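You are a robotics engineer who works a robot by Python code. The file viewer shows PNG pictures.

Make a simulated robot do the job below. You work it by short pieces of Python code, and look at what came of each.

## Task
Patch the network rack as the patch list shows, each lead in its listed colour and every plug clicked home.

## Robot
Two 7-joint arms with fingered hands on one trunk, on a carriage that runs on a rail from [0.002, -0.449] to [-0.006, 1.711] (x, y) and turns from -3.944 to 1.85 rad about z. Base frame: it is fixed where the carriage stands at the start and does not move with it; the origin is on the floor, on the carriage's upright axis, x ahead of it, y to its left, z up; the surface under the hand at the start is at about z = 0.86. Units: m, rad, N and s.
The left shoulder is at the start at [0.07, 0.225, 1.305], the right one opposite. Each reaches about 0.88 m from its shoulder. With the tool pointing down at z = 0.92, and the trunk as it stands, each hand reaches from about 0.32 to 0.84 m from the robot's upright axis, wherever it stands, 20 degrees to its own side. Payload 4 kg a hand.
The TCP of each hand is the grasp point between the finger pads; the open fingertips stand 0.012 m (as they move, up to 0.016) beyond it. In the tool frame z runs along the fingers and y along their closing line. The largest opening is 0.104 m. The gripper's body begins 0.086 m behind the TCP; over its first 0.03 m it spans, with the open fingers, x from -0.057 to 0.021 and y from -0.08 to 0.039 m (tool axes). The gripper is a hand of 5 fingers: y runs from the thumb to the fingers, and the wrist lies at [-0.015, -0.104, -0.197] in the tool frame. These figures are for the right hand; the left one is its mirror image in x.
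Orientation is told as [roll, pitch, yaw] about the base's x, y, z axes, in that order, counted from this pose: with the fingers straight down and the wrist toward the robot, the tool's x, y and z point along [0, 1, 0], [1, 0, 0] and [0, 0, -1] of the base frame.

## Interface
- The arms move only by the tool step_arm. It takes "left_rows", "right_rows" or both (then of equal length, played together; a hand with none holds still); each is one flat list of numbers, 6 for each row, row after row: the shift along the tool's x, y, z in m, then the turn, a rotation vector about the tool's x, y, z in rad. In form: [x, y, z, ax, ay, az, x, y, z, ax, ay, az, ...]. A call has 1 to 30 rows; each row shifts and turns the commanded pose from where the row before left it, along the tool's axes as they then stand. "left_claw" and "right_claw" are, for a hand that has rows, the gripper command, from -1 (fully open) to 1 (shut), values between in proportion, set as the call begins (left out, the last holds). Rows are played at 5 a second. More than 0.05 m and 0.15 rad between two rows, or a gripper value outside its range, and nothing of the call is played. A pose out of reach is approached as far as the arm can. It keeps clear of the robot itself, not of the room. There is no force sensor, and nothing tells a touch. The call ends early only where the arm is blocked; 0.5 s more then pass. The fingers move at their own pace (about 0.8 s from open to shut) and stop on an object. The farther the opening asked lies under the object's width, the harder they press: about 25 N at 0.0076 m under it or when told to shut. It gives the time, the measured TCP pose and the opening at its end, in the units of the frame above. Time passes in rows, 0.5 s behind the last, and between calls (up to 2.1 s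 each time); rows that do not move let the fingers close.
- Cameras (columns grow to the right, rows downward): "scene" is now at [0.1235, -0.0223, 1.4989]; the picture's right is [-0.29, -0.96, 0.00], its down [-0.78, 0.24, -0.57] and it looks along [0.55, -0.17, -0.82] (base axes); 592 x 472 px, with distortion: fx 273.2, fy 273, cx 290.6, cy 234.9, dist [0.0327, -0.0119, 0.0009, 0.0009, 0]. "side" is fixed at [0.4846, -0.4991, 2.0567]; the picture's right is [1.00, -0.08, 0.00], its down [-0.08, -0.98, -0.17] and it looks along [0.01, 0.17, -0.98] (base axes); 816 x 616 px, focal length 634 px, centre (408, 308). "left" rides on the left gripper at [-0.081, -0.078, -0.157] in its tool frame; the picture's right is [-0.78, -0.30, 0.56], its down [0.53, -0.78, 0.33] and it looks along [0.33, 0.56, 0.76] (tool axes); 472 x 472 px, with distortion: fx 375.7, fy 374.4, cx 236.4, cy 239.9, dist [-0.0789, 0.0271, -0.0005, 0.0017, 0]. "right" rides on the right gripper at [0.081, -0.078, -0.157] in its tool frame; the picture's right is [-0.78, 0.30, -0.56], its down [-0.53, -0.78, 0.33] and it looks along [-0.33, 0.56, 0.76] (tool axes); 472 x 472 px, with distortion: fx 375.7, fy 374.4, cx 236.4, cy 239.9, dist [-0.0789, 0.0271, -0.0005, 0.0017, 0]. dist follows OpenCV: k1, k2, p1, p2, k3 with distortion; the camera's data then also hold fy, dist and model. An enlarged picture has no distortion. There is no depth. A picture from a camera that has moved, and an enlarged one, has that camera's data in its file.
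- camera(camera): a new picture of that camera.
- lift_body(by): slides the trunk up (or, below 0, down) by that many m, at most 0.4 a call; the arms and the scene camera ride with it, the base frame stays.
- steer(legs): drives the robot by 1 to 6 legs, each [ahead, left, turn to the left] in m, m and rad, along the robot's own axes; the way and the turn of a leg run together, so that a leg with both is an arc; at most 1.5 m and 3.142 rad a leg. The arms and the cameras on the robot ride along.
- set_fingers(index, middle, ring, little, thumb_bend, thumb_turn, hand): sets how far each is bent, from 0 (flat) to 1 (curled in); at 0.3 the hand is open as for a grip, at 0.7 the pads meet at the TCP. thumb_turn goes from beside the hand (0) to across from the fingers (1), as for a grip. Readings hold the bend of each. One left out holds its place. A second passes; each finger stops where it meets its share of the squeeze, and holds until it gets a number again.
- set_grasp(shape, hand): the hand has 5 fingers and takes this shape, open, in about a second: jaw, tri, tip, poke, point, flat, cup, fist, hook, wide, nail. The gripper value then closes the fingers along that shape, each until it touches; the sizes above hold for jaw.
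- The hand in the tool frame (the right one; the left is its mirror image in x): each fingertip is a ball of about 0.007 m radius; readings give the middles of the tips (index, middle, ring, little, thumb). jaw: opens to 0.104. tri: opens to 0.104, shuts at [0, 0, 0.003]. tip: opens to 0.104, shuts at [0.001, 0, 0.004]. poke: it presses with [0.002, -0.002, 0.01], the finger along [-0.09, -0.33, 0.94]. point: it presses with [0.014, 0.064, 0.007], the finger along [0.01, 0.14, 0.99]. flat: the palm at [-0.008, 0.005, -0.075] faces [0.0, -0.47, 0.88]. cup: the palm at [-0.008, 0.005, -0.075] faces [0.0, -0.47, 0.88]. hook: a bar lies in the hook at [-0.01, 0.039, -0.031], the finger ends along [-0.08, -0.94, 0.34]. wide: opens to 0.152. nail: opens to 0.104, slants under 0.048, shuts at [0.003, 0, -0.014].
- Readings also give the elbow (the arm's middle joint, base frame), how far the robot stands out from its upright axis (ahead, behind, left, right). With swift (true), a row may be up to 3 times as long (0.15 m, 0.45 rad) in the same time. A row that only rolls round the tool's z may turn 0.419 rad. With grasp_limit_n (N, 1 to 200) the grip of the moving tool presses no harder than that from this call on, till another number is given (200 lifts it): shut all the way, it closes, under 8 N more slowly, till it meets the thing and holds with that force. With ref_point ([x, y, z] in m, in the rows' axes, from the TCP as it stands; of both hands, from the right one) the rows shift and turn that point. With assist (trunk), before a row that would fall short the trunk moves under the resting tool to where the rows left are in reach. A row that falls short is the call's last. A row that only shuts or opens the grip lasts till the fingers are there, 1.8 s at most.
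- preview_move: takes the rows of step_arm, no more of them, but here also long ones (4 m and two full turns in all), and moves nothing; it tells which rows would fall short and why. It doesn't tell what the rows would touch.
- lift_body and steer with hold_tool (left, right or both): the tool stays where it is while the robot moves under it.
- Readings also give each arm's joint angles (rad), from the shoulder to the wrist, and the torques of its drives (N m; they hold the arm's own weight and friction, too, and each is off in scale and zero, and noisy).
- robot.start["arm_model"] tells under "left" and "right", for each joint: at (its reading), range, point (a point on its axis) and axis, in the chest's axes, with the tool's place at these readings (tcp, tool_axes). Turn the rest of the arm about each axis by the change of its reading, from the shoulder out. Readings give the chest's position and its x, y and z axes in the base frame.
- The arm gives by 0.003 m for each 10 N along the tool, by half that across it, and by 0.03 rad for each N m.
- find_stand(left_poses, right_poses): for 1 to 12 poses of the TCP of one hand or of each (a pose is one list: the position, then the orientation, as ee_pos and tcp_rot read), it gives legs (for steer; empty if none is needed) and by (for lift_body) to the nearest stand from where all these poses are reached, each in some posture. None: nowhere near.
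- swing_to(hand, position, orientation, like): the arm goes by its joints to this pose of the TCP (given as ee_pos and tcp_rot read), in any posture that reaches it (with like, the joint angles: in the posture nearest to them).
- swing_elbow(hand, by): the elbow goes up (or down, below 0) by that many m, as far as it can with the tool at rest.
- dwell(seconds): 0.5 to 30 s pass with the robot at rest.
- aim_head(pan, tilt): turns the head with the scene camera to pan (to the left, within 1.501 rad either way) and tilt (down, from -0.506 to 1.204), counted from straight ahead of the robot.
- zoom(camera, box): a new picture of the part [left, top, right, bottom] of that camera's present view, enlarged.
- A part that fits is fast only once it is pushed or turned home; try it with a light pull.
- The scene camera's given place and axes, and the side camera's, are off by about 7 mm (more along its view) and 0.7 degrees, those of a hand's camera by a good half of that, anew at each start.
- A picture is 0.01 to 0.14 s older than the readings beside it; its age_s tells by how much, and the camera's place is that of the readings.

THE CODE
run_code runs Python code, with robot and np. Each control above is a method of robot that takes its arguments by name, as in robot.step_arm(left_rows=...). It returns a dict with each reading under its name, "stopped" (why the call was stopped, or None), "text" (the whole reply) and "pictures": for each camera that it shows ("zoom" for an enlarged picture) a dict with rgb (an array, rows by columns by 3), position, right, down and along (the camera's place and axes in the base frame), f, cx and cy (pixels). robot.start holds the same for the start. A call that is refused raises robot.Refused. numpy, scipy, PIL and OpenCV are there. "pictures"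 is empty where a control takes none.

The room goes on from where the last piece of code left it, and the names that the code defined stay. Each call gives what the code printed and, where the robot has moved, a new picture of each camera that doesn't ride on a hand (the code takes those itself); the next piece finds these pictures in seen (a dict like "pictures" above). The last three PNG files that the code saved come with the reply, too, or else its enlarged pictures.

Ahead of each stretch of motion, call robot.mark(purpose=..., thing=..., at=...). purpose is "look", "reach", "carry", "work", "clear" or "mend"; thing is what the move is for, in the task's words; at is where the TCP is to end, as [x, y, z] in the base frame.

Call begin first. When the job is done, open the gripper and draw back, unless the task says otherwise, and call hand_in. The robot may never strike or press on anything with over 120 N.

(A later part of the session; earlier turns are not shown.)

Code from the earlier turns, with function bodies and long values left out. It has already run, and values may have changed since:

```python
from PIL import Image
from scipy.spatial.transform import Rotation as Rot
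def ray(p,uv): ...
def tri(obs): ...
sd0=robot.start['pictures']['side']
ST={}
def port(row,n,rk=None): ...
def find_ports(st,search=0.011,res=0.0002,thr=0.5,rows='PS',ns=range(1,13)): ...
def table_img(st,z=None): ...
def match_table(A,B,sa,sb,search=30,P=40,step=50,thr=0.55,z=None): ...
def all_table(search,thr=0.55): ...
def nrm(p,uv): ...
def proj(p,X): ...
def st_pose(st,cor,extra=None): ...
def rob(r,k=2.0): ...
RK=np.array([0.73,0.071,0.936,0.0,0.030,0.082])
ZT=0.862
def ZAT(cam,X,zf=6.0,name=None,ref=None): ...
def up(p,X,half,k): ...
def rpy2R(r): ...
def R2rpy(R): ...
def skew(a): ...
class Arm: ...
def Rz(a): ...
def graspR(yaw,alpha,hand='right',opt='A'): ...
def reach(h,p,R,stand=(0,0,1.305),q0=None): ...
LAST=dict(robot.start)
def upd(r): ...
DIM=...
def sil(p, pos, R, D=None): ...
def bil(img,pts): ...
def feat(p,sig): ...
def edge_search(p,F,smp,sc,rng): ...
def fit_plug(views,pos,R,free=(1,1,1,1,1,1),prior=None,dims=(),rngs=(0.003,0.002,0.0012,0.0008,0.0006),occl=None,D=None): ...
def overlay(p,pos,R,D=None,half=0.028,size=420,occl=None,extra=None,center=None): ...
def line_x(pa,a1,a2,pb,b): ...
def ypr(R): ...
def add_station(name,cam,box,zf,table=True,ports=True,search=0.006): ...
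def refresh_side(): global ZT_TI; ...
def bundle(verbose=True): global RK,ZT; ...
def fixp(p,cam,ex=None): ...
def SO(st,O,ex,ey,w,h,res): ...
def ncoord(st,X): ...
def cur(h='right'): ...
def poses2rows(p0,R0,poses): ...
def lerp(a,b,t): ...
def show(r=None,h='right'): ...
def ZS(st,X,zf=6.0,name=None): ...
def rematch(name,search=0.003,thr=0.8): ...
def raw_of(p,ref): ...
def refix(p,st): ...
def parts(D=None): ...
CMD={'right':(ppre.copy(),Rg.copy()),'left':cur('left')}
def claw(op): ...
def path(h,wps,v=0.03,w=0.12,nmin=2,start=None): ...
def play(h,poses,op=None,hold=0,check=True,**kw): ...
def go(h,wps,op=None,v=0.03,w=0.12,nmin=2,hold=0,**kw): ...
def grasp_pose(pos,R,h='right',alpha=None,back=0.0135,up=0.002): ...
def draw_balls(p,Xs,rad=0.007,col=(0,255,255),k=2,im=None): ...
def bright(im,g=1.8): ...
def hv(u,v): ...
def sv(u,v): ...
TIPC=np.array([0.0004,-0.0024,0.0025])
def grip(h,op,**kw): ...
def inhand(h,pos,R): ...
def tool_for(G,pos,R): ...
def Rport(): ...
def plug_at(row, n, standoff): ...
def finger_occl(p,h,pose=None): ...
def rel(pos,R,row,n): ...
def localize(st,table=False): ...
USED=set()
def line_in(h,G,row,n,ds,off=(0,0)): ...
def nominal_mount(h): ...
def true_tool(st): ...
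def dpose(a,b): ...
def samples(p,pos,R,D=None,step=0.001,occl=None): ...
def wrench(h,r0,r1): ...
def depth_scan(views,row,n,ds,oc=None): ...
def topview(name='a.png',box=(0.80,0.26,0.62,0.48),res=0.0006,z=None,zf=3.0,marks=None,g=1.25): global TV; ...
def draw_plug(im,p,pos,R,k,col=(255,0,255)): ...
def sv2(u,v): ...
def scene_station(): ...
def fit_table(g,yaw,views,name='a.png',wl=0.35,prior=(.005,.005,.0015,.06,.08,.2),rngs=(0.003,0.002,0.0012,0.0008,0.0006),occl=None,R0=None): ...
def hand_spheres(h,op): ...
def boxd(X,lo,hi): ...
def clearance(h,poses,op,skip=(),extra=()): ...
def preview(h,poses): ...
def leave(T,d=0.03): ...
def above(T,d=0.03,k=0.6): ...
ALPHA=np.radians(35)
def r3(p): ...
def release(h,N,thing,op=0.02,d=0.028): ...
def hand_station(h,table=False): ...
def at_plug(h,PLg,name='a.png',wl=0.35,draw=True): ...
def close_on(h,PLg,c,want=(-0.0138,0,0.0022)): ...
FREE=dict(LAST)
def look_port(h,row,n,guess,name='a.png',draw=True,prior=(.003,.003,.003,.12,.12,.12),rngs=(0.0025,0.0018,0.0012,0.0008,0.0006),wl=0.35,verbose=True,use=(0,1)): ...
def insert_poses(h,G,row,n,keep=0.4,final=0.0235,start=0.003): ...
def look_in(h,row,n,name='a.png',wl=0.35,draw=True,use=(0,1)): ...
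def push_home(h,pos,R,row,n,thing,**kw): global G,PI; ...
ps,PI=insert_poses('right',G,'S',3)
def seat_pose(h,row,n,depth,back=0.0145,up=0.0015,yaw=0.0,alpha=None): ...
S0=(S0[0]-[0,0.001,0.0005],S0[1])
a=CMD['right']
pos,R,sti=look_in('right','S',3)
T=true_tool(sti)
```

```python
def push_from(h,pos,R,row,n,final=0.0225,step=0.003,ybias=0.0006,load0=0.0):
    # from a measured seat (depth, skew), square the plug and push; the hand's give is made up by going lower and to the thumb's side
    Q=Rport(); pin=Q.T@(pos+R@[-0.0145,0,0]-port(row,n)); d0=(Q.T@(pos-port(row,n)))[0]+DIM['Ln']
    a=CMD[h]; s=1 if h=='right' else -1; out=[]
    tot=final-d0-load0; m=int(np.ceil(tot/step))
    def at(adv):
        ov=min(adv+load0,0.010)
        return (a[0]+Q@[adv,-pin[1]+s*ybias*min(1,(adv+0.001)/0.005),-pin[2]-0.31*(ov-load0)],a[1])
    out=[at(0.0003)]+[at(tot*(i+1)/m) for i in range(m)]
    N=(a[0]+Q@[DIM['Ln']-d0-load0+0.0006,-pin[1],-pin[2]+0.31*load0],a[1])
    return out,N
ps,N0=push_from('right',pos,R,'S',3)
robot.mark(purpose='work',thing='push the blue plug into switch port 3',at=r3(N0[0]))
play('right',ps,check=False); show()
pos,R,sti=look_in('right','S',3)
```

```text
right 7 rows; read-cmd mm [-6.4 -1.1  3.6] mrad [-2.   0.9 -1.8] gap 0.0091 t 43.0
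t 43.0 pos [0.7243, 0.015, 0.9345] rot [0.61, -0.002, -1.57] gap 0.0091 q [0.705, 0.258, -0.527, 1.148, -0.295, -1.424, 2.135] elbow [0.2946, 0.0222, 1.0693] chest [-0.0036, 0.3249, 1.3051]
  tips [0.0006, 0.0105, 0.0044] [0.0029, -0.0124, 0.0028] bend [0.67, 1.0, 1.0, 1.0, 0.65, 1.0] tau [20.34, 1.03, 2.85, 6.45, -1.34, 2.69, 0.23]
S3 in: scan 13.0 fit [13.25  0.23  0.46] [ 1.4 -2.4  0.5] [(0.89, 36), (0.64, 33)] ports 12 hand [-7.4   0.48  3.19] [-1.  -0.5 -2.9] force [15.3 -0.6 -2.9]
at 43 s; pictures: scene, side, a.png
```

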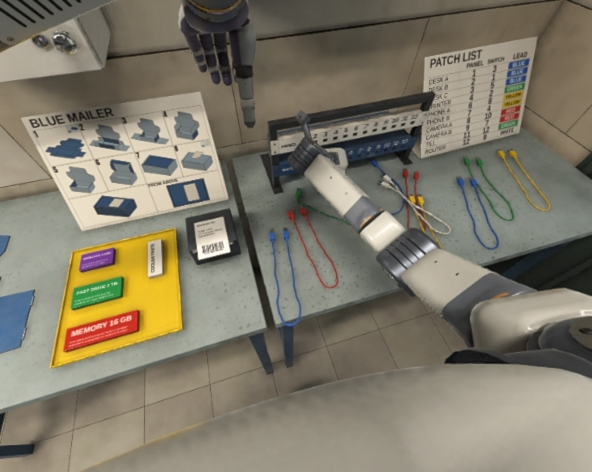

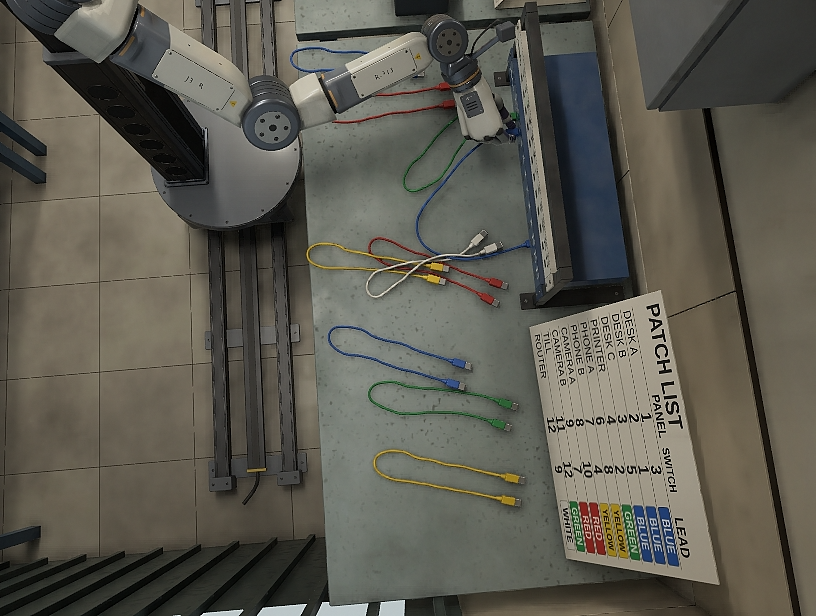

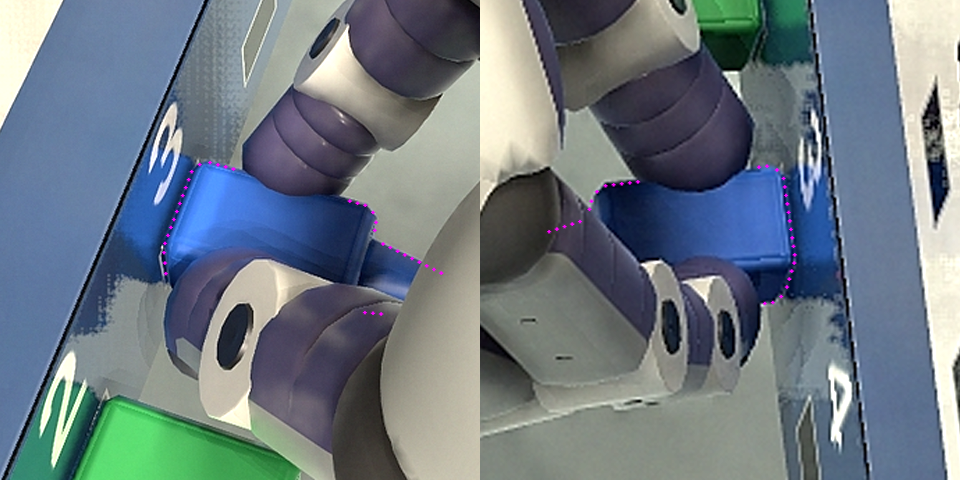

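```python
USED.add(('S',3))
def tile_for(name,X):
    st=ST[name]; best=None
    for p in st['tiles']:
        q=fixp(p,st['cam'],st.get('ex')); u,v=proj(q,X)[0]; H,W=p['rgb'].shape[:2]; m=min(u,v,W-u,H-v)
        if best is None or m>best[0]: best=(m,q)
    return best[1]
def let_go(h,N,thing,op=0.018,side=0.0,d=0.028):
    L=leave(N,d); robot.mark(purpose='clear',thing=thing,at=r3(L[0]))
    play(h,[lerp(CMD[h],N,0.6),(N[0]+[-0.001,0,0],N[1])],check=False)
    N2=(N[0]+[0,side,0],N[1]); L=(L[0]+[0,side,0],L[1])
    play(h,[N2,lerp(N2,L,0.12),lerp(N2,L,0.5),L],op=op,check=False)
g=TV(244,282)
PL=fit_table(g,0.02,[tile_for('side0',g),tile_for('scene1',g)],name='b.png')
let_go('right',N0,'blue plug in switch port 3',side=-0.0015); show()
def reach_plug(h,PLg,thing,via=(),op=0.023,back=0.0138,up=0.002,alpha=None,hov=0.03,k=0.5,bias=(0,-0.0008,-0.0004),v=0.03):
    g_=grasp_pose(*PLg,h,back=back,up=up,alpha=alpha); g_=(g_[0]+bias,g_[1])
    wps=[(np.array(p),lerp(CMD[h],g_,t)[1]) for p,t in via]+[above(g_,hov,k),g_]
    ps=path(h,wps,v=v); print('clearance',clearance(h,ps,op))
    robot.mark(purpose='reach',thing=thing,at=r3(g_[0])); play(h,ps,op=op); show(h=h)
reach_plug('right',PL,'plug of the red lead',via=[((0.65,0.07,0.95),0.6)],hov=0.035,k=0.1)
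pos,R,stg=at_plug('right',PL)
```

```text
plug [0.6312 0.1168 0.8674] h 6.3 ypr [3.5 0.3 0.5] [(0.84, 115), (0.63, 100)]
right 2 rows; read-cmd mm [-0.   0.2  0.8] mrad [ 0.  -4.1  0.2] gap 0.009 t 43.7
right 4 rows; read-cmd mm [-0.  -2.4 -0.3] mrad [ 0.  -2.1  0.2] gap 0.0175 t 45.0
t 45.0 pos [0.7049, 0.0116, 0.9561] rot [0.613, 0.0, -1.568] gap 0.0175 q [0.654, 0.302, -0.501, 1.318, -0.283, -1.515, 2.091] elbow [0.2809, 0.0071, 1.0584] chest [-0.0009, 0.3263, 1.3038]
  tips [0.0007, 0.0165, 0.0033] [0.001, -0.0168, 0.0028] bend [0.63, 0.97, 0.98, 0.99, 0.64, 1.0] tau [16.45, 2.03, 2.44, 6.31, -1.03, 0.44, -0.09]
clearance {'table': (-0.1, 8, 6)}
right 9 rows; read-cmd mm [-0.2 -1.3  1.6] mrad [ 0.2 -3.1 -3.8] gap 0.0239 t 47.4
t 47.4 pos [0.6156, 0.1114, 0.8724] rot [0.614, 0.0, -1.513] gap 0.0239 q [0.417, 0.237, -0.661, 1.489, -0.419, -1.573, 2.286] elbow [0.2181, 0.0313, 1.0047] chest [-0.0011, 0.3252, 1.3041]
  tips [-0.0008, 0.0196, 0.0038] [0.0007, -0.0188, 0.0031] bend [0.6, 0.93, 0.95, 0.96, 0.61, 1.0] tau [11.0, 0.55, 2.1, 5.93, -0.74, 0.11, -0.15]
ports 3 0.32 | pinch centre in plug frame mm [-13.3  -1.4   3.7] yaw diff 0.9 moved [ 0.   0.  -0.4] [(0.85, 105)] hand [ 0.62 -0.61  1.59] [-0.3 -3.7 -3.5]
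at 47 s; pictures: scene, side, b.png, a.png
```

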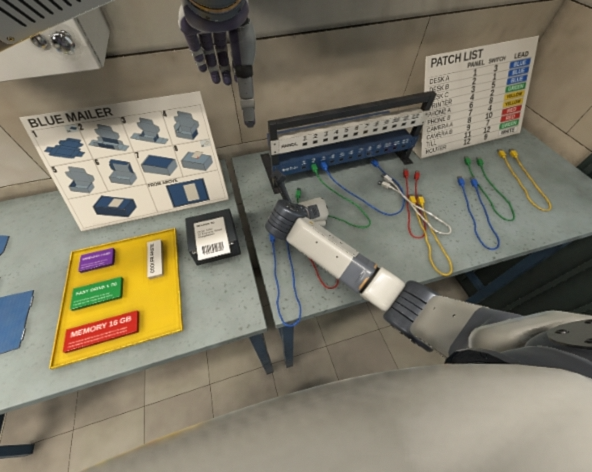

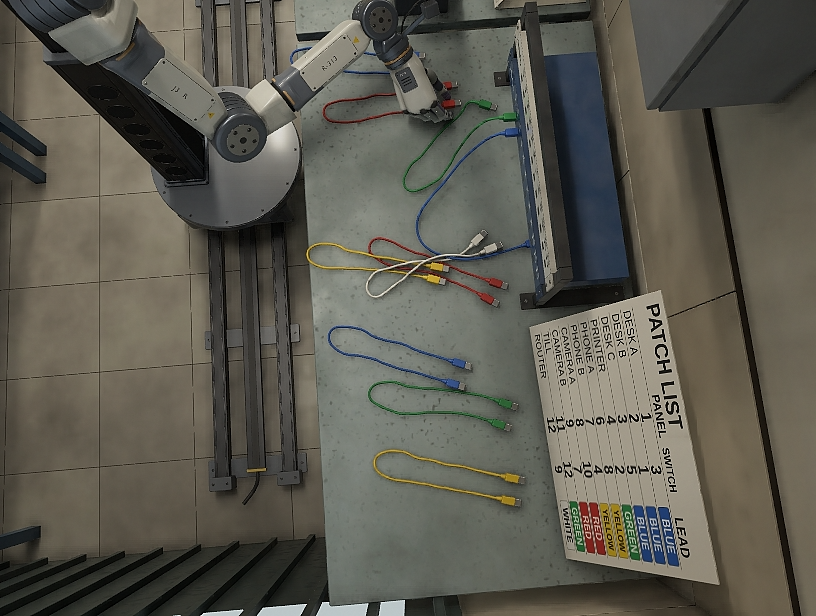

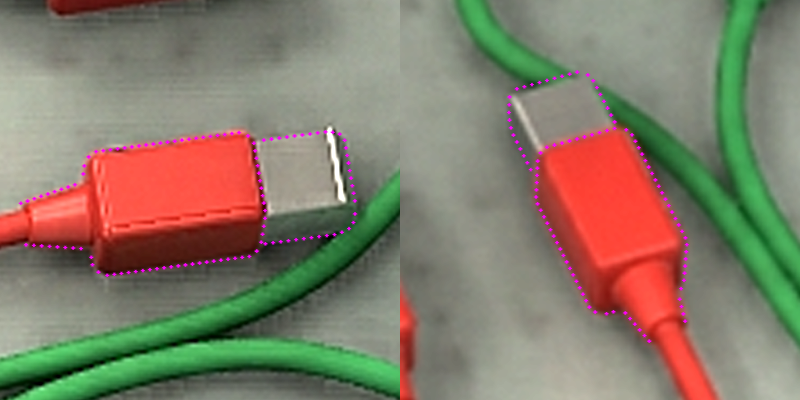

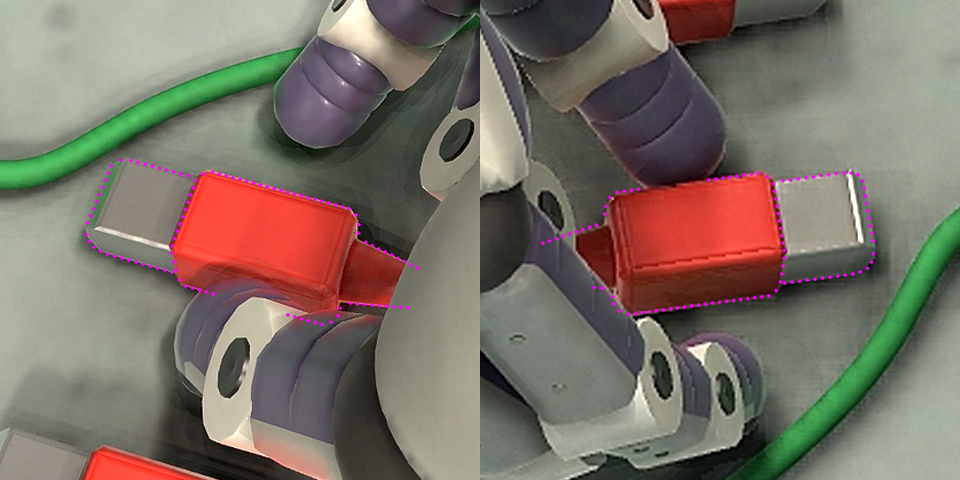

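```python
def firm(h):
    grip(h,0.0)
    if LAST[h+'_finger_gap']>0.0118:
        upd(robot.dwell(seconds=0.5)); print('after dwell gap',LAST[h+'_finger_gap'])
    show(h=h)
def in_grip(h,PLg,name='a.png',wl=0.35,draw=True):
    st=hand_station(h); c=PLg[0]+PLg[1]@[-0.008,0,0]
    vw=[ZS(st,c,3.2),ZAT('side',c,6,ref=sd0)]
    for p in vw: p['wl']=wl
    oc=[finger_occl(p,h) for p in vw]
    pos,R,D,info,sd=fit_plug(vw,*PLg,occl=oc,prior=(.003,.003,.001,.08,.06,.12))
    T=true_tool(st); m=np.array([1 if h=='right' else -1,1,1]); c_=T[0]+T[1]@(TIPC*m)
    print('gripped: ports',len(st['ports']),'pinch',np.round(R.T@(c_-pos)*1e3,1),'h',round((pos[2]-ZT)*1e3,1),'ypr',np.round(np.degrees(ypr(R)),1),info,'hand',*dpose(T,CMD[h]))
    if draw: Image.fromarray(np.hstack([overlay(p,pos,R,size=440,half=0.032,occl=o) for p,o in zip(vw,oc)])).save(name)
    return (T[1].T@(pos-T[0]),T[1].T@R)
firm('right')
G=in_grip('right',PL)
```

```text
right 1 rows; read-cmd mm [-0.4 -1.4  1.2] mrad [-0.9 -2.2 -4.8] gap 0.0074 t 48.9
t 48.9 pos [0.6154, 0.1113, 0.872] rot [0.613, -0.001, -1.514] gap 0.0074 q [0.417, 0.239, -0.661, 1.489, -0.419, -1.574, 2.285] elbow [0.2181, 0.0313, 1.0047] chest [-0.0009, 0.3253, 1.3041]
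  tips [0.0016, 0.011, 0.0039] [0.0012, -0.0118, 0.0027] bend [0.66, 0.97, 0.99, 1.0, 0.67, 1.0] tau [11.71, 0.43, 2.1, 5.75, -0.84, -0.07, -0.19]
gripped: ports 3 pinch [-12.5   0.8  -1.8] h 10.3 ypr [ 1.6  1.7 -2.2] [(0.83, 77), (0.31, 67)] hand [ 0.1  -0.62  0.88] [-1.  -2.2 -3.7]
at 49 s; pictures: scene, side, a.png
```

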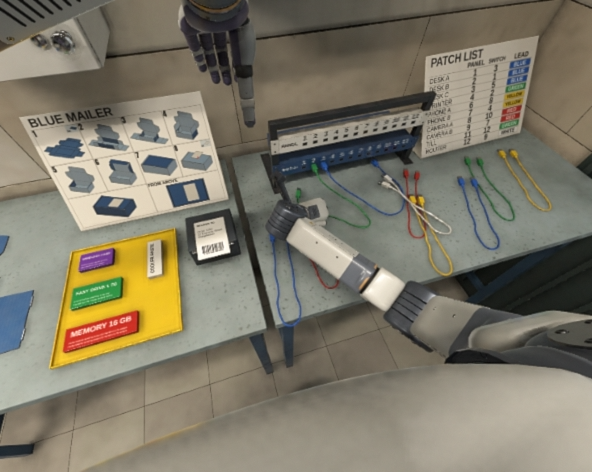

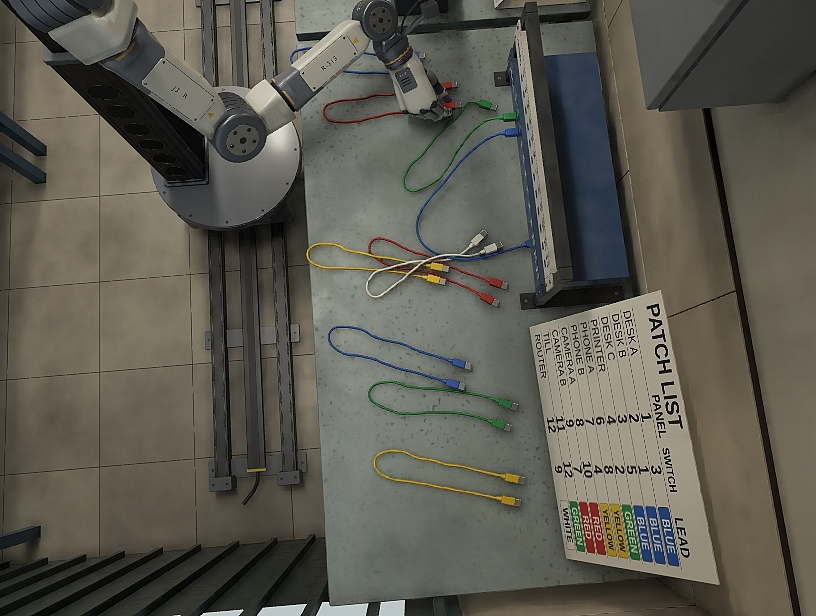

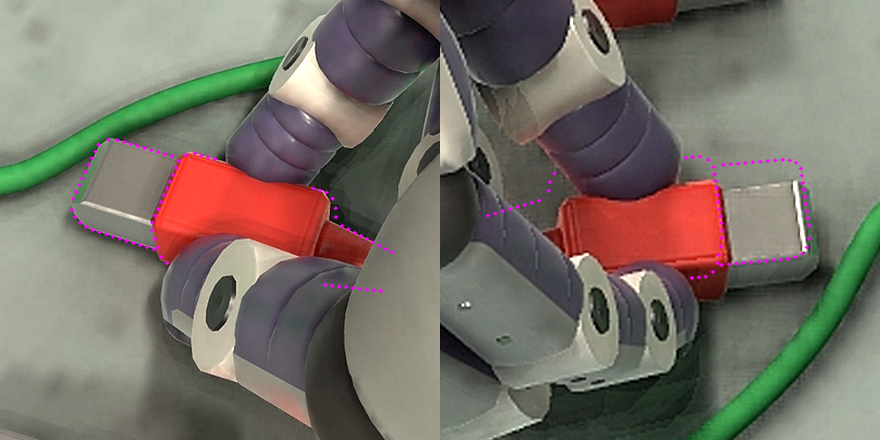

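```python
def coarse(views,pos,R,occl=None,rng=0.005):
    obs=[]
    for i,p in enumerate(views):
        F=feat(p,max(0.8,0.00025*p['f']/np.linalg.norm(pos-p['position']))); smp,sc=samples(p,pos,R,occl=occl[i] if occl else None)
        if len(smp)<10: continue
        q=np.array([s[5] for s in smp]);N=np.array([s[4] for s in smp]); isn=np.array([s[0]=='nose' for s in smp]); wl=np.where(isn,1.0,p.get('wl',0.35))
        g=np.arange(-rng,rng+1e-9,0.0003)*sc; SX,SY=np.meshgrid(g,g); S=np.c_[SX.ravel(),SY.ravel()]
        dd=bil(F,(q+N*sc*0.0006)[None]+S[:,None])-bil(F,(q-N*sc*0.0006)[None]+S[:,None])
        v=np.minimum(np.sqrt((dd[...,:3]**2).sum(2)+(wl*dd[...,3])**2),0.3).mean(1)*np.exp(-0.25*(S**2).sum(1)/(rng*sc)**2)
        obs.append((p,proj(p,pos)[0]+S[v.argmax()]))
    if len(obs)>=2: return tri(obs)[0]
    if len(obs)==1:
        o,d=ray(*obs[0]); return o+d[0]*np.linalg.norm(pos-o)
    return pos
def look_port(h,row,n,guess,name='a.png',draw=True,prior=(.003,.003,.003,.12,.12,.12),rngs=(0.002,0.0015,0.0012,0.0008,0.0006),wl=0.35,use=(0,1)):
    st=hand_station(h)
    c=guess[0]+guess[1]@[-0.003,0,0]
    vw=[ZS(st,c,3.0),ZAT('side',c,6,ref=sd0)]
    for p in vw: p['wl']=wl
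    oc=[finger_occl(p,h,true_tool(st)) for p in vw]; v2=[vw[i] for i in use]; o2=[oc[i] for i in use]
    g=coarse(v2,*guess,occl=o2)
    pos,R,D,info,sd=fit_plug(v2,g,guess[1],occl=o2,prior=prior,rngs=rngs)
    T=true_tool(st); m=np.array([1 if h=='right' else -1,1,1])
    print(f'{row}{n}: ports',len(st['ports']),'rms',st['rms'],'| tip mm, ypr deg',*rel(pos,R,row,n),info,'hand',*dpose(T,CMD[h]),'pinch',np.round(R.T@(T[0]+T[1]@(TIPC*m)-pos)*1e3,1))
    if draw: Image.fromarray(np.hstack([overlay(p,pos,R,size=480,half=0.032,center=c,extra=[port(row,n)],occl=o) for p,o in zip(vw,oc)])).save(name)
    st['views']=vw
    return pos,R,st
def nominal_G(h,alpha=None,back=0.0132,up=0.003):
    T=grasp_pose(np.zeros(3),np.eye(3),h,alpha=alpha,back=back,up=up); return (T[1].T@(-T[0]),T[1].T)
def carry(h,G,row,n,via,thing,standoff=0.007,v=0.027,dry=False):
    global FREE
    T=tool_for(G,*plug_at(row,n,standoff)); T=(T[0]-[0,0.0008,0.0005],T[1]); a=CMD[h]
    wps=[(np.array(p),lerp(a,T,t)[1]) for p,t in via]+[T]
    ps=path(h,wps,v=v); print('clearance',clearance(h,ps[1:],0.008))
    if dry: preview(h,ps); return
    robot.mark(purpose='carry',thing=thing,at=r3(T[0])); play(h,ps); show(h=h); FREE=dict(LAST)
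G=nominal_G('right')
carry('right',G,'S',7,[((0.616,0.11,0.90),0),((0.645,0.03,0.962),0.5),((0.682,-0.085,0.945),1)],'plug of the red lead to switch port 7')
pos,R,stp=look_port('right','S',7,plug_at('S',7,0.007))
_=topview('b.png')
```

```text
clearance {}
right 15 rows; read-cmd mm [ 0.2 -1.   1.3] mrad [ 3.  -5.1 -1.8] gap 0.0079 t 52.5
t 52.5 pos [0.7032, -0.1111, 0.9356] rot [0.616, 0.003, -1.57] gap 0.0079 q [0.618, 0.476, -0.4, 1.223, -0.159, -1.292, 2.016] elbow [0.2581, -0.0499, 1.065] chest [0.0005, 0.3244, 1.3039]
  tips [0.0016, 0.011, 0.0039] [0.0012, -0.0118, 0.0027] bend [0.66, 1.0, 1.0, 1.0, 0.67, 1.0] tau [15.42, 5.45, 3.08, 5.9, -1.07, 0.34, -0.12]
S7: ports 14 rms 0.35 | tip mm, ypr deg [-5.64 -5.66  0.7 ] [-2.5 -2.   4.8] [(0.93, 74), (0.89, 70)] hand [ 0.25 -1.01  0.46] [ 0.6 -5.  -3.6] pinch [-14.3   2.9   3. ]
at 53 s; pictures: scene, side, a.png, b.png
```

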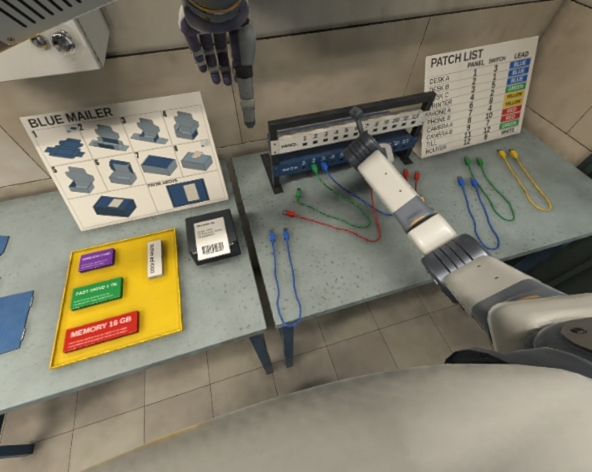

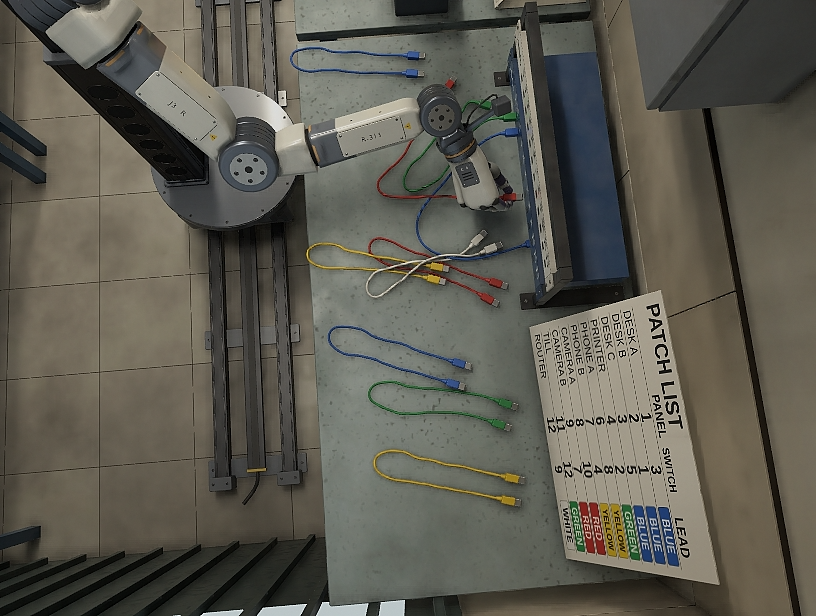

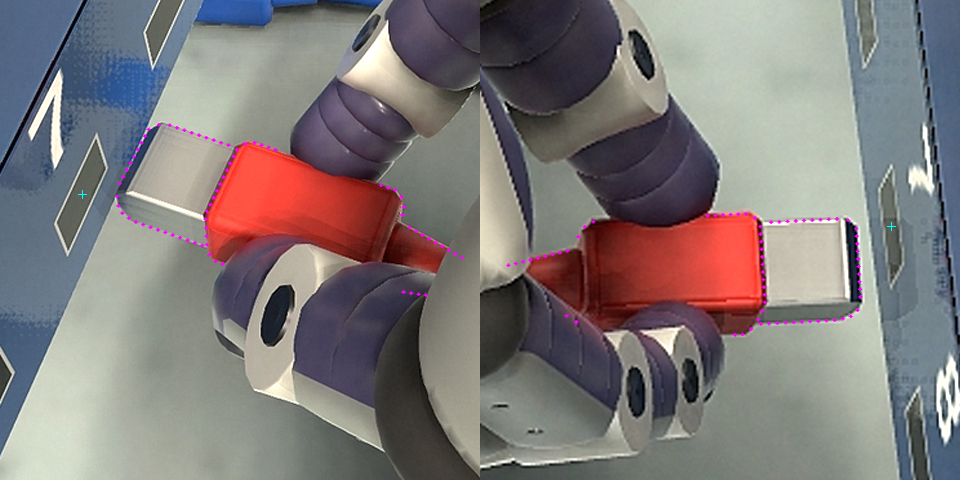

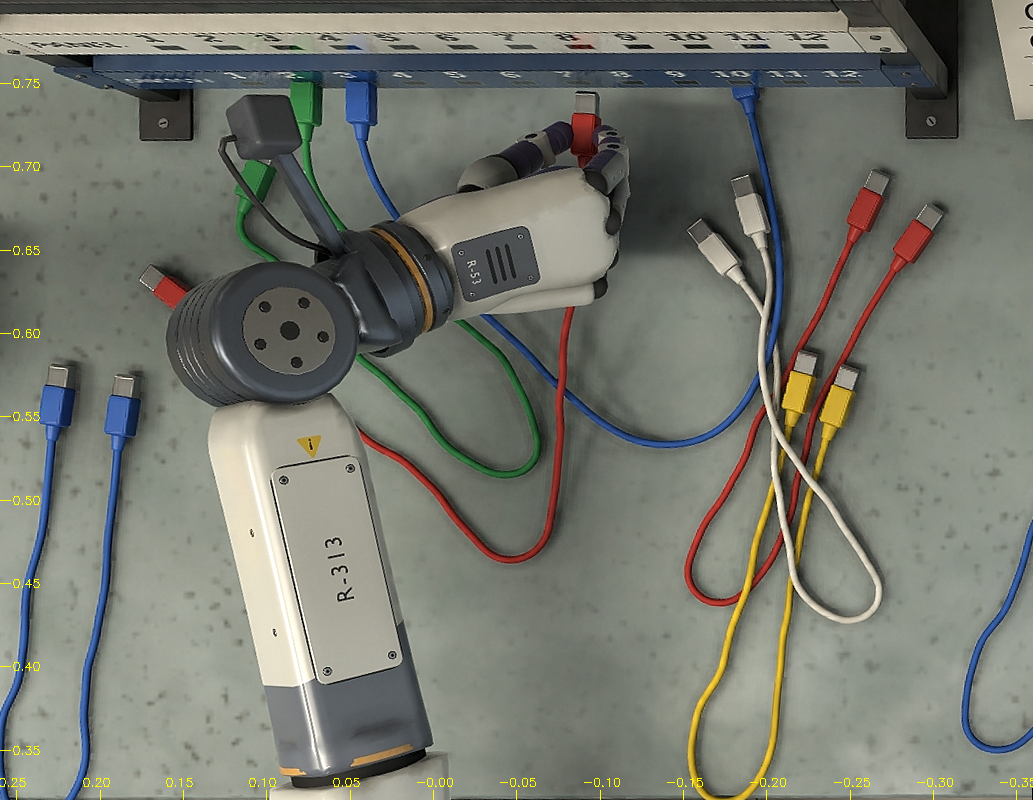

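```python
def plug_target(h,G,row,n,keep=0.4):
    Q=Rport(); y,pt,rl=ypr(Q.T@CMD[h][1]@G[1])
    k=float(np.clip(pt*keep,np.radians(-2.5),np.radians(1.0)))
    if abs(pt)<np.radians(1.5): k=pt
    Rp=Q@Rot.from_euler('ZYX',[0 if abs(y)>np.radians(1) else y,k,rl if abs(rl)<np.radians(2.5) else np.sign(rl)*np.radians(1.5)]).as_matrix()
    def P(d,dz=0.0,dy=0.0):
        lev=float(np.clip((-d-0.002)/0.005,0,1)); a=np.array([DIM['Ln']*(1-lev)-0.0138*lev,0,0])
        return tool_for(G,port(row,n)+Q@[a[0]-DIM['Ln']-d,dy,dz]-Rp@a,Rp)
    return P,Rp
def align(h,pos,R,row,n,d=0.0025,**kw):
    G=inhand(h,pos,R); P,Rp=plug_target(h,G,row,n); T=P(d); a=CMD[h]
    play(h,[lerp(a,T,0.55),lerp(a,T,0.9),T],check=False)
    return look_port(h,row,n,(T[0]+T[1]@G[0],T[1]@G[1]),**kw)
def enter(h,pos,R,row,n,thing,**kw):
    global PI
    G=inhand(h,pos,R); PI,Rp=plug_target(h,G,row,n); s=1 if h=='right' else -1
    print('clearance',clearance(h,[PI(0.002),PI(-0.006),PI(-0.0129)],0.008))
    robot.mark(purpose='work',thing=thing,at=r3(PI(-0.0129)[0]))
    play(h,[PI(0.001),PI(-0.002),PI(-0.005,-0.0006,s*0.0002),PI(-0.008,-0.0014,s*0.0004),PI(-0.010,-0.0017,s*0.0005)],check=False); show(h=h)
    return look_in(h,row,n,**kw)
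pos,R,stp=align('right',pos,R,'S',7)
```

```text
right 3 rows; read-cmd mm [ 0.5 -0.9  1. ] mrad [ 0.4 -1.3  0.7] gap 0.008 t 53.9
S7: ports 15 rms 1.08 | tip mm, ypr deg [-2.91  0.91  0.32] [-0.4 -0.   1. ] [(0.94, 69), (0.85, 65)] hand [-0.06 -0.02  0.84] [-3.6 -1.5 -0.2] pinch [-14.4   2.7   2.6]
at 54 s; pictures: scene, side, a.png
```

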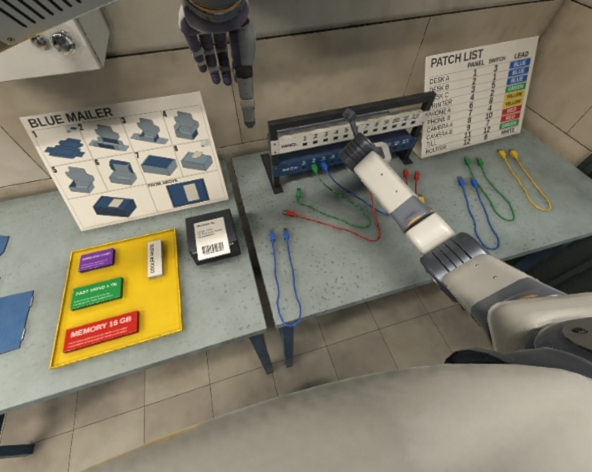

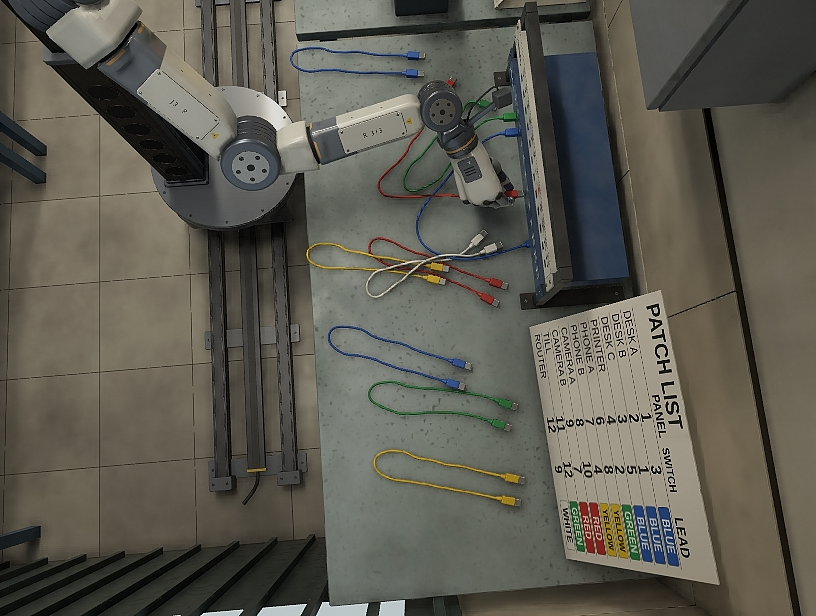

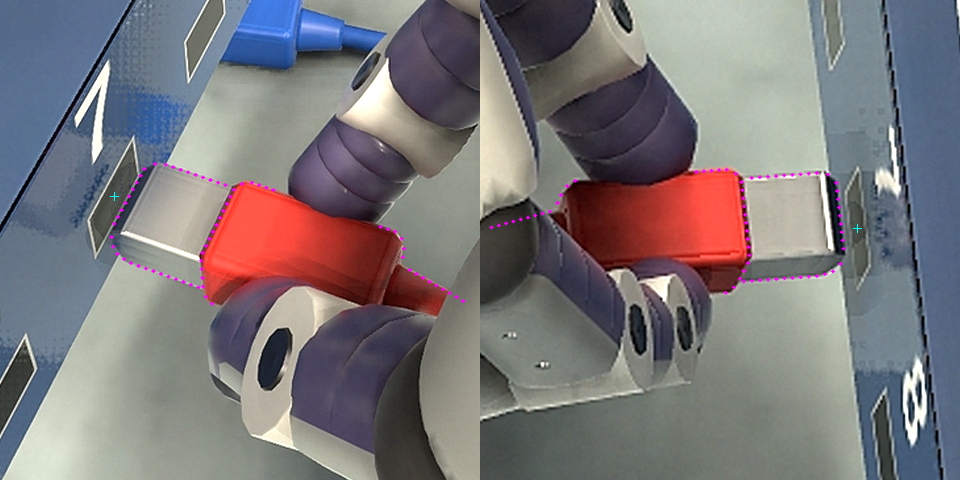

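```python
pos,R,sti=enter('right',pos,R,'S',7,'push the red plug into switch port 7')
```

```text
clearance {'switch': (5.4, 2, 0)}
right 5 rows; read-cmd mm [-1.7 -1.9  0. ] mrad [ 0.4 -1.3 -1.3] gap 0.0084 t 55.5
t 55.5 pos [0.7173, -0.1079, 0.9321] rot [0.589, -0.057, -1.527] gap 0.0084 q [0.663, 0.45, -0.442, 1.145, -0.199, -1.258, 1.981] elbow [0.273, -0.042, 1.0716] chest [-0.002, 0.3251, 1.3045]
  tips [0.0016, 0.011, 0.0039] [0.0012, -0.0104, 0.0017] bend [0.66, 1.0, 1.0, 1.0, 0.67, 1.0] tau [17.25, 2.76, 2.54, 6.64, -0.84, 1.44, 0.02]
S7 in: scan 6.2 fit [ 6.04 -0.19 -0.48] [-0.3 -0.3 -0.3] [(0.87, 45), (0.72, 40)] ports 14 hand [-2.66 -0.54  0.92] [-2.8 -0.8 -3. ] force [ 7.6  1.8 -1.8]
at 56 s; pictures: scene, side, a.png
```

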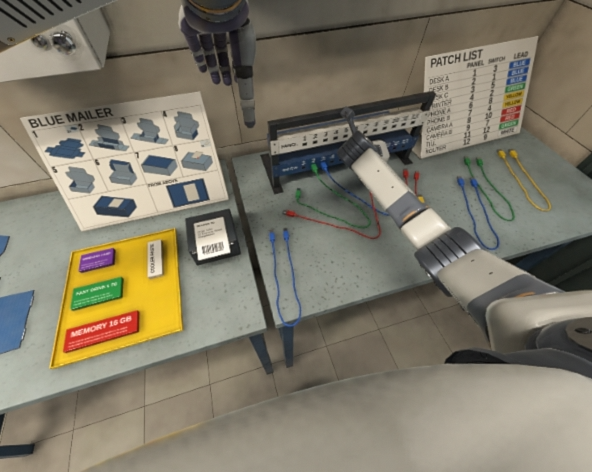

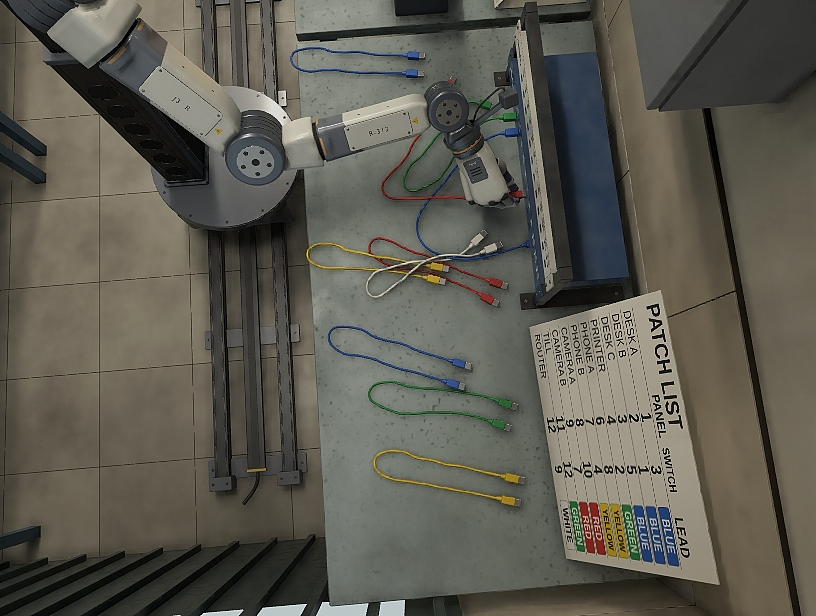

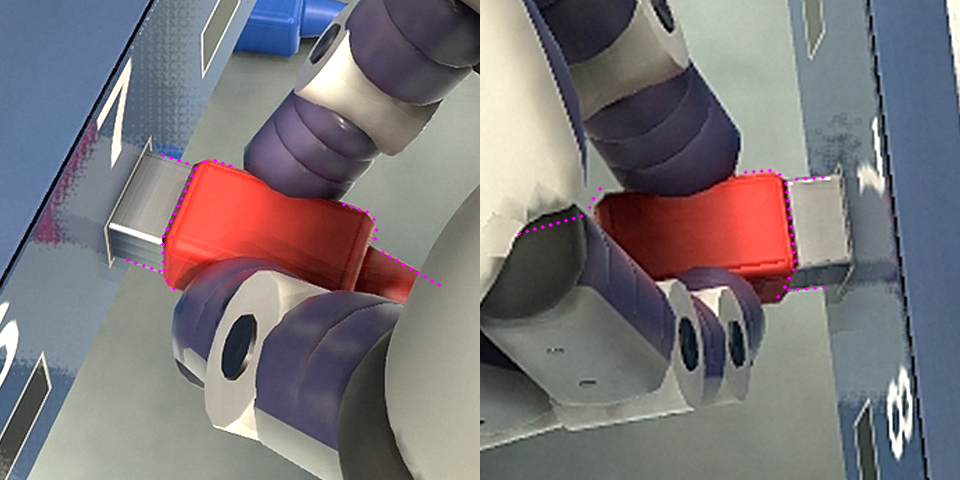

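```python
def click(h,pos,R,row,n,load0=0.004,final=0.023,ybias=0.0007,kz=0.22,**kw):
    global N0
    Q=Rport(); pin=Q.T@(pos+R@[-0.0138,0,0]-port(row,n)); d0=(Q.T@(pos-port(row,n)))[0]+DIM['Ln']
    pin[1:]=np.clip(pin[1:],-0.0025,0.0025)
    a=CMD[h]; s=1 if h=='right' else -1; tot=final-d0-load0; m=int(np.ceil(tot/0.0028))
    def at(adv):
        ov=min(adv+load0,0.010)
        return (a[0]+Q@[adv,-pin[1]+s*ybias*min(1,(adv+0.001)/0.005),-pin[2]-kz*(ov-load0)],a[1])
    ps=([at(0.0003)] if np.abs(pin[1:]).max()>0.001 else [])+[at(tot*(i+1)/m) for i in range(m)]
    N0=(a[0]+Q@[DIM['Ln']-d0-load0+0.0008,-pin[1]-s*0.0004,-pin[2]+0.3*load0],a[1])
    play(h,ps,check=False); show(h=h)
    return look_in(h,row,n,**kw)
pos,R,sti=click('right',pos,R,'S',7)
```

```text
right 5 rows; read-cmd mm [-10.   -1.9   3.3] mrad [-1.   6.6 -8.8] gap 0.0076 t 57.0
t 57.0 pos [0.722, -0.1071, 0.9347] rot [0.581, -0.058, -1.534] gap 0.0076 q [0.698, 0.431, -0.443, 1.087, -0.204, -1.246, 1.976] elbow [0.2807, -0.0383, 1.0747] chest [-0.0056, 0.3245, 1.3052]
  tips [0.0016, 0.011, 0.0039] [-0.0029, -0.0098, 0.002] bend [0.66, 1.0, 1.0, 1.0, 0.67, 1.0] tau [22.28, -0.07, 1.93, 8.39, -0.79, 4.03, 0.29]
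S7 in: scan 8.2 fit [ 8.51  0.14 -0.15] [ 4.1 -1.  -0.1] [(0.78, 46), (0.92, 24)] ports 12 hand [-9.6  -1.74  3.03] [-2.1  5.1 -8.8] force [24.1  2.2 -3.9]
at 57 s; pictures: scene, side, a.png
```

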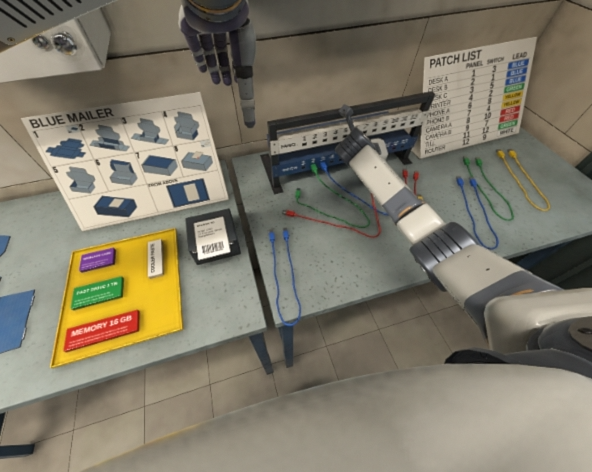

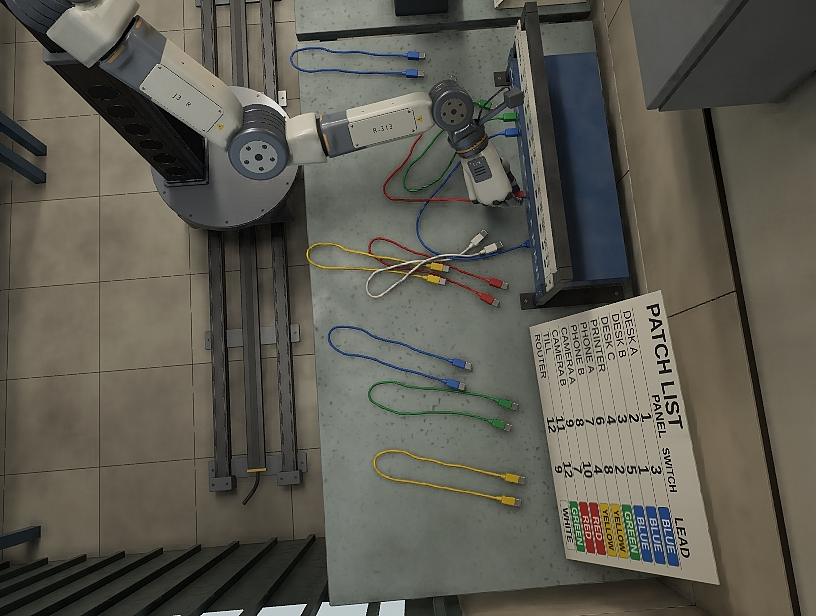

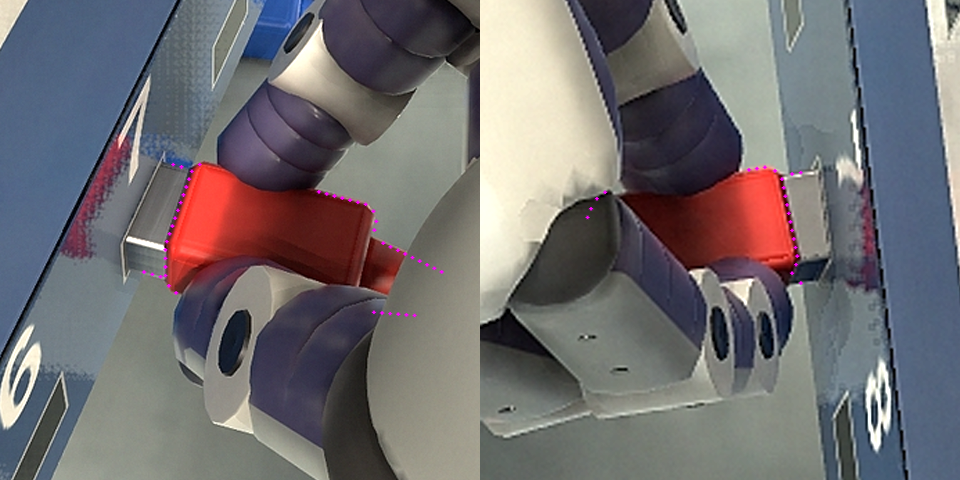

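```python
def nudge(h,dx=0,dy=0,dz=0,yaw=0,n=2,hold=0):
    a=CMD[h]; m=np.array([1 if h=='right' else -1,1,1]); c=a[0]+a[1]@(TIPC*m); R2=Rz(yaw)@a[1]
    b=(c+np.array([dx,dy,dz])-R2@(TIPC*m),R2)
    play(h,[lerp(a,b,(i+1)/n) for i in range(n)],check=False,hold=hold); show(h=h)
nudge('right',dx=-0.001,dy=0.003,dz=0.0004,yaw=np.radians(-3),n=3)
pos,R,sti=look_in('right','S',7)
```

```text
right 3 rows; read-cmd mm [-8.7 -5.2  4.1] mrad [-2.6  5.7 -7.4] gap 0.0076 t 58.0
t 58.0 pos [0.7222, -0.1073, 0.9359] rot [0.582, -0.06, -1.585] gap 0.0076 q [0.721, 0.422, -0.473, 1.068, -0.213, -1.292, 2.028] elbow [0.2881, -0.0317, 1.0809] chest [-0.0037, 0.3248, 1.3038]
  tips [0.0012, 0.0119, 0.0046] [-0.0026, -0.0089, 0.0023] bend [0.65, 1.0, 1.0, 1.0, 0.67, 1.0] tau [20.53, -0.73, 1.18, 8.8, -0.46, 3.44, 0.17]
S7 in: scan 8.2 fit [ 8.52  0.04 -0.26] [ 3.4 -0.2 -0.2] [(0.72, 46), (0.76, 25)] ports 12 hand [-7.71 -3.66  2.63] [ 2.5  6.7 -6.5] force [16.8  5.  -2.2]
at 58 s; pictures: scene, side, a.png
```

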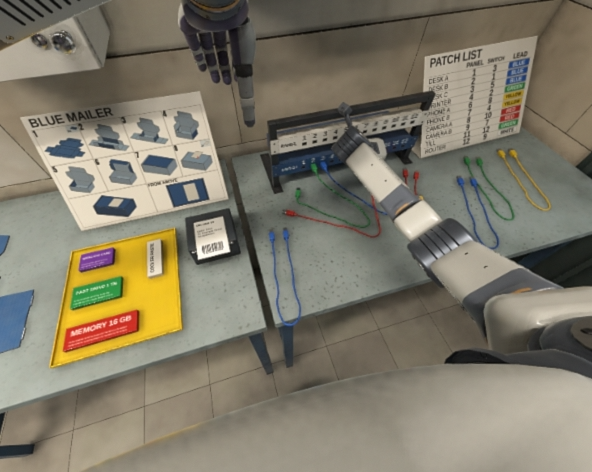

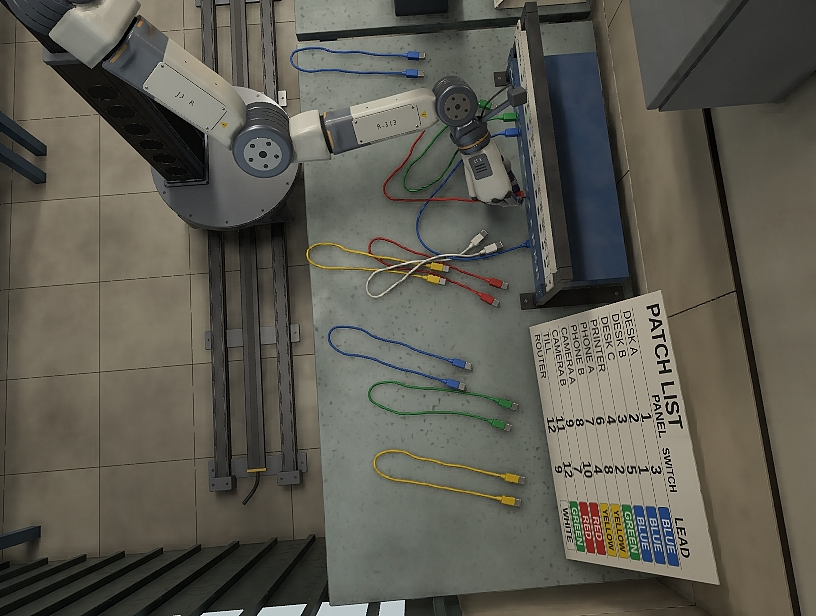

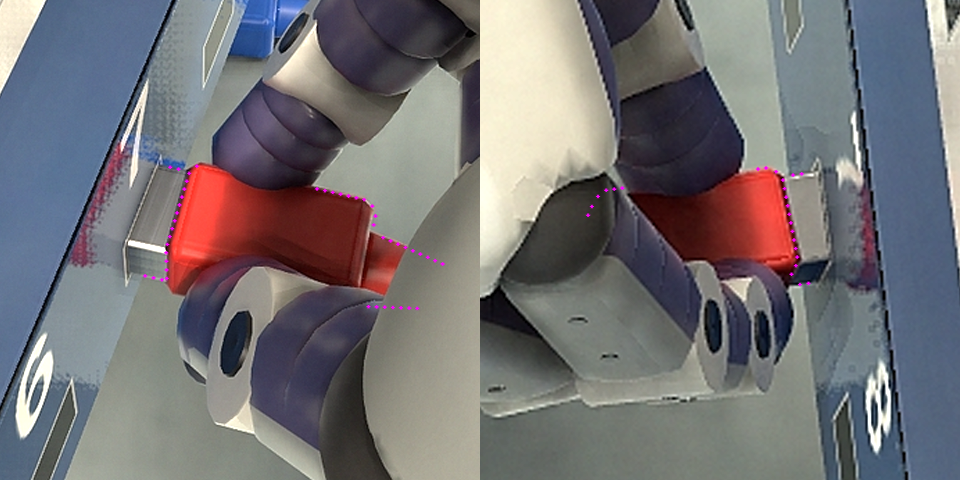

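```python
def behind_pose(h,pos,R,row,n,back=0.0305,alpha=None):
    Q=Rport(); c=pos+R@[-back,0,0]
    Rt=graspR(RK[3],ALPHA if alpha is None else alpha,h); m=np.array([1 if h=='right' else -1,1,1])
    return c-Rt@(np.array([0.0004,-0.001,0.003])*m)-[0,0,0.0006],Rt
Tt=true_tool(sti); U=(Tt[0]+[0.0005,0,-0.0005],CMD['right'][1])
B=behind_pose('right',pos,R,'S',7)
robot.mark(purpose='mend',thing='take the red plug by its shoulders',at=r3(B[0]))
play('right',[lerp(CMD['right'],U,0.6),U],check=False)
play('right',[U,lerp(U,B,0.35),lerp(U,B,0.8),B],op=0.019,check=False); show()
pos,R,sti=look_in('right','S',7)
T=true_tool(sti); print('pinch centre',R.T@(T[0]+T[1]@TIPC-pos)*1e3)
```

```text
right 2 rows; read-cmd mm [-2.3 -1.2  0.3] mrad [-0.6  4.6 -1.3] gap 0.0076 t 58.7
right 4 rows; read-cmd mm [ 0.3 -0.2  1.3] mrad [-1.  -2.1 -0.8] gap 0.0173 t 60.5
t 60.5 pos [0.7013, -0.1106, 0.9324] rot [0.613, -0.001, -1.569] gap 0.0173 q [0.614, 0.483, -0.414, 1.232, -0.154, -1.299, 2.026] elbow [0.26, -0.0504, 1.0654] chest [-0.0002, 0.3253, 1.3033]
  tips [-0.0002, 0.0162, 0.0048] [0.0, -0.0183, 0.0026] bend [0.61, 0.93, 0.95, 0.97, 0.63, 1.0] tau [15.96, 5.14, 2.93, 6.0, -0.94, 0.31, -0.11]
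S7 in: scan 8.2 fit [ 8.68  0.07 -0.26] [ 3.7 -0.3 -0.8] [(0.96, 85), (0.86, 84)] ports 13 hand [0.22 1.19 0.54] [-4.5 -2.7  0.2] force [0.8 0.3 0.1]
pinch centre [-30.5495   2.8482   0.4756]
at 60 s; pictures: scene, side, a.png
```

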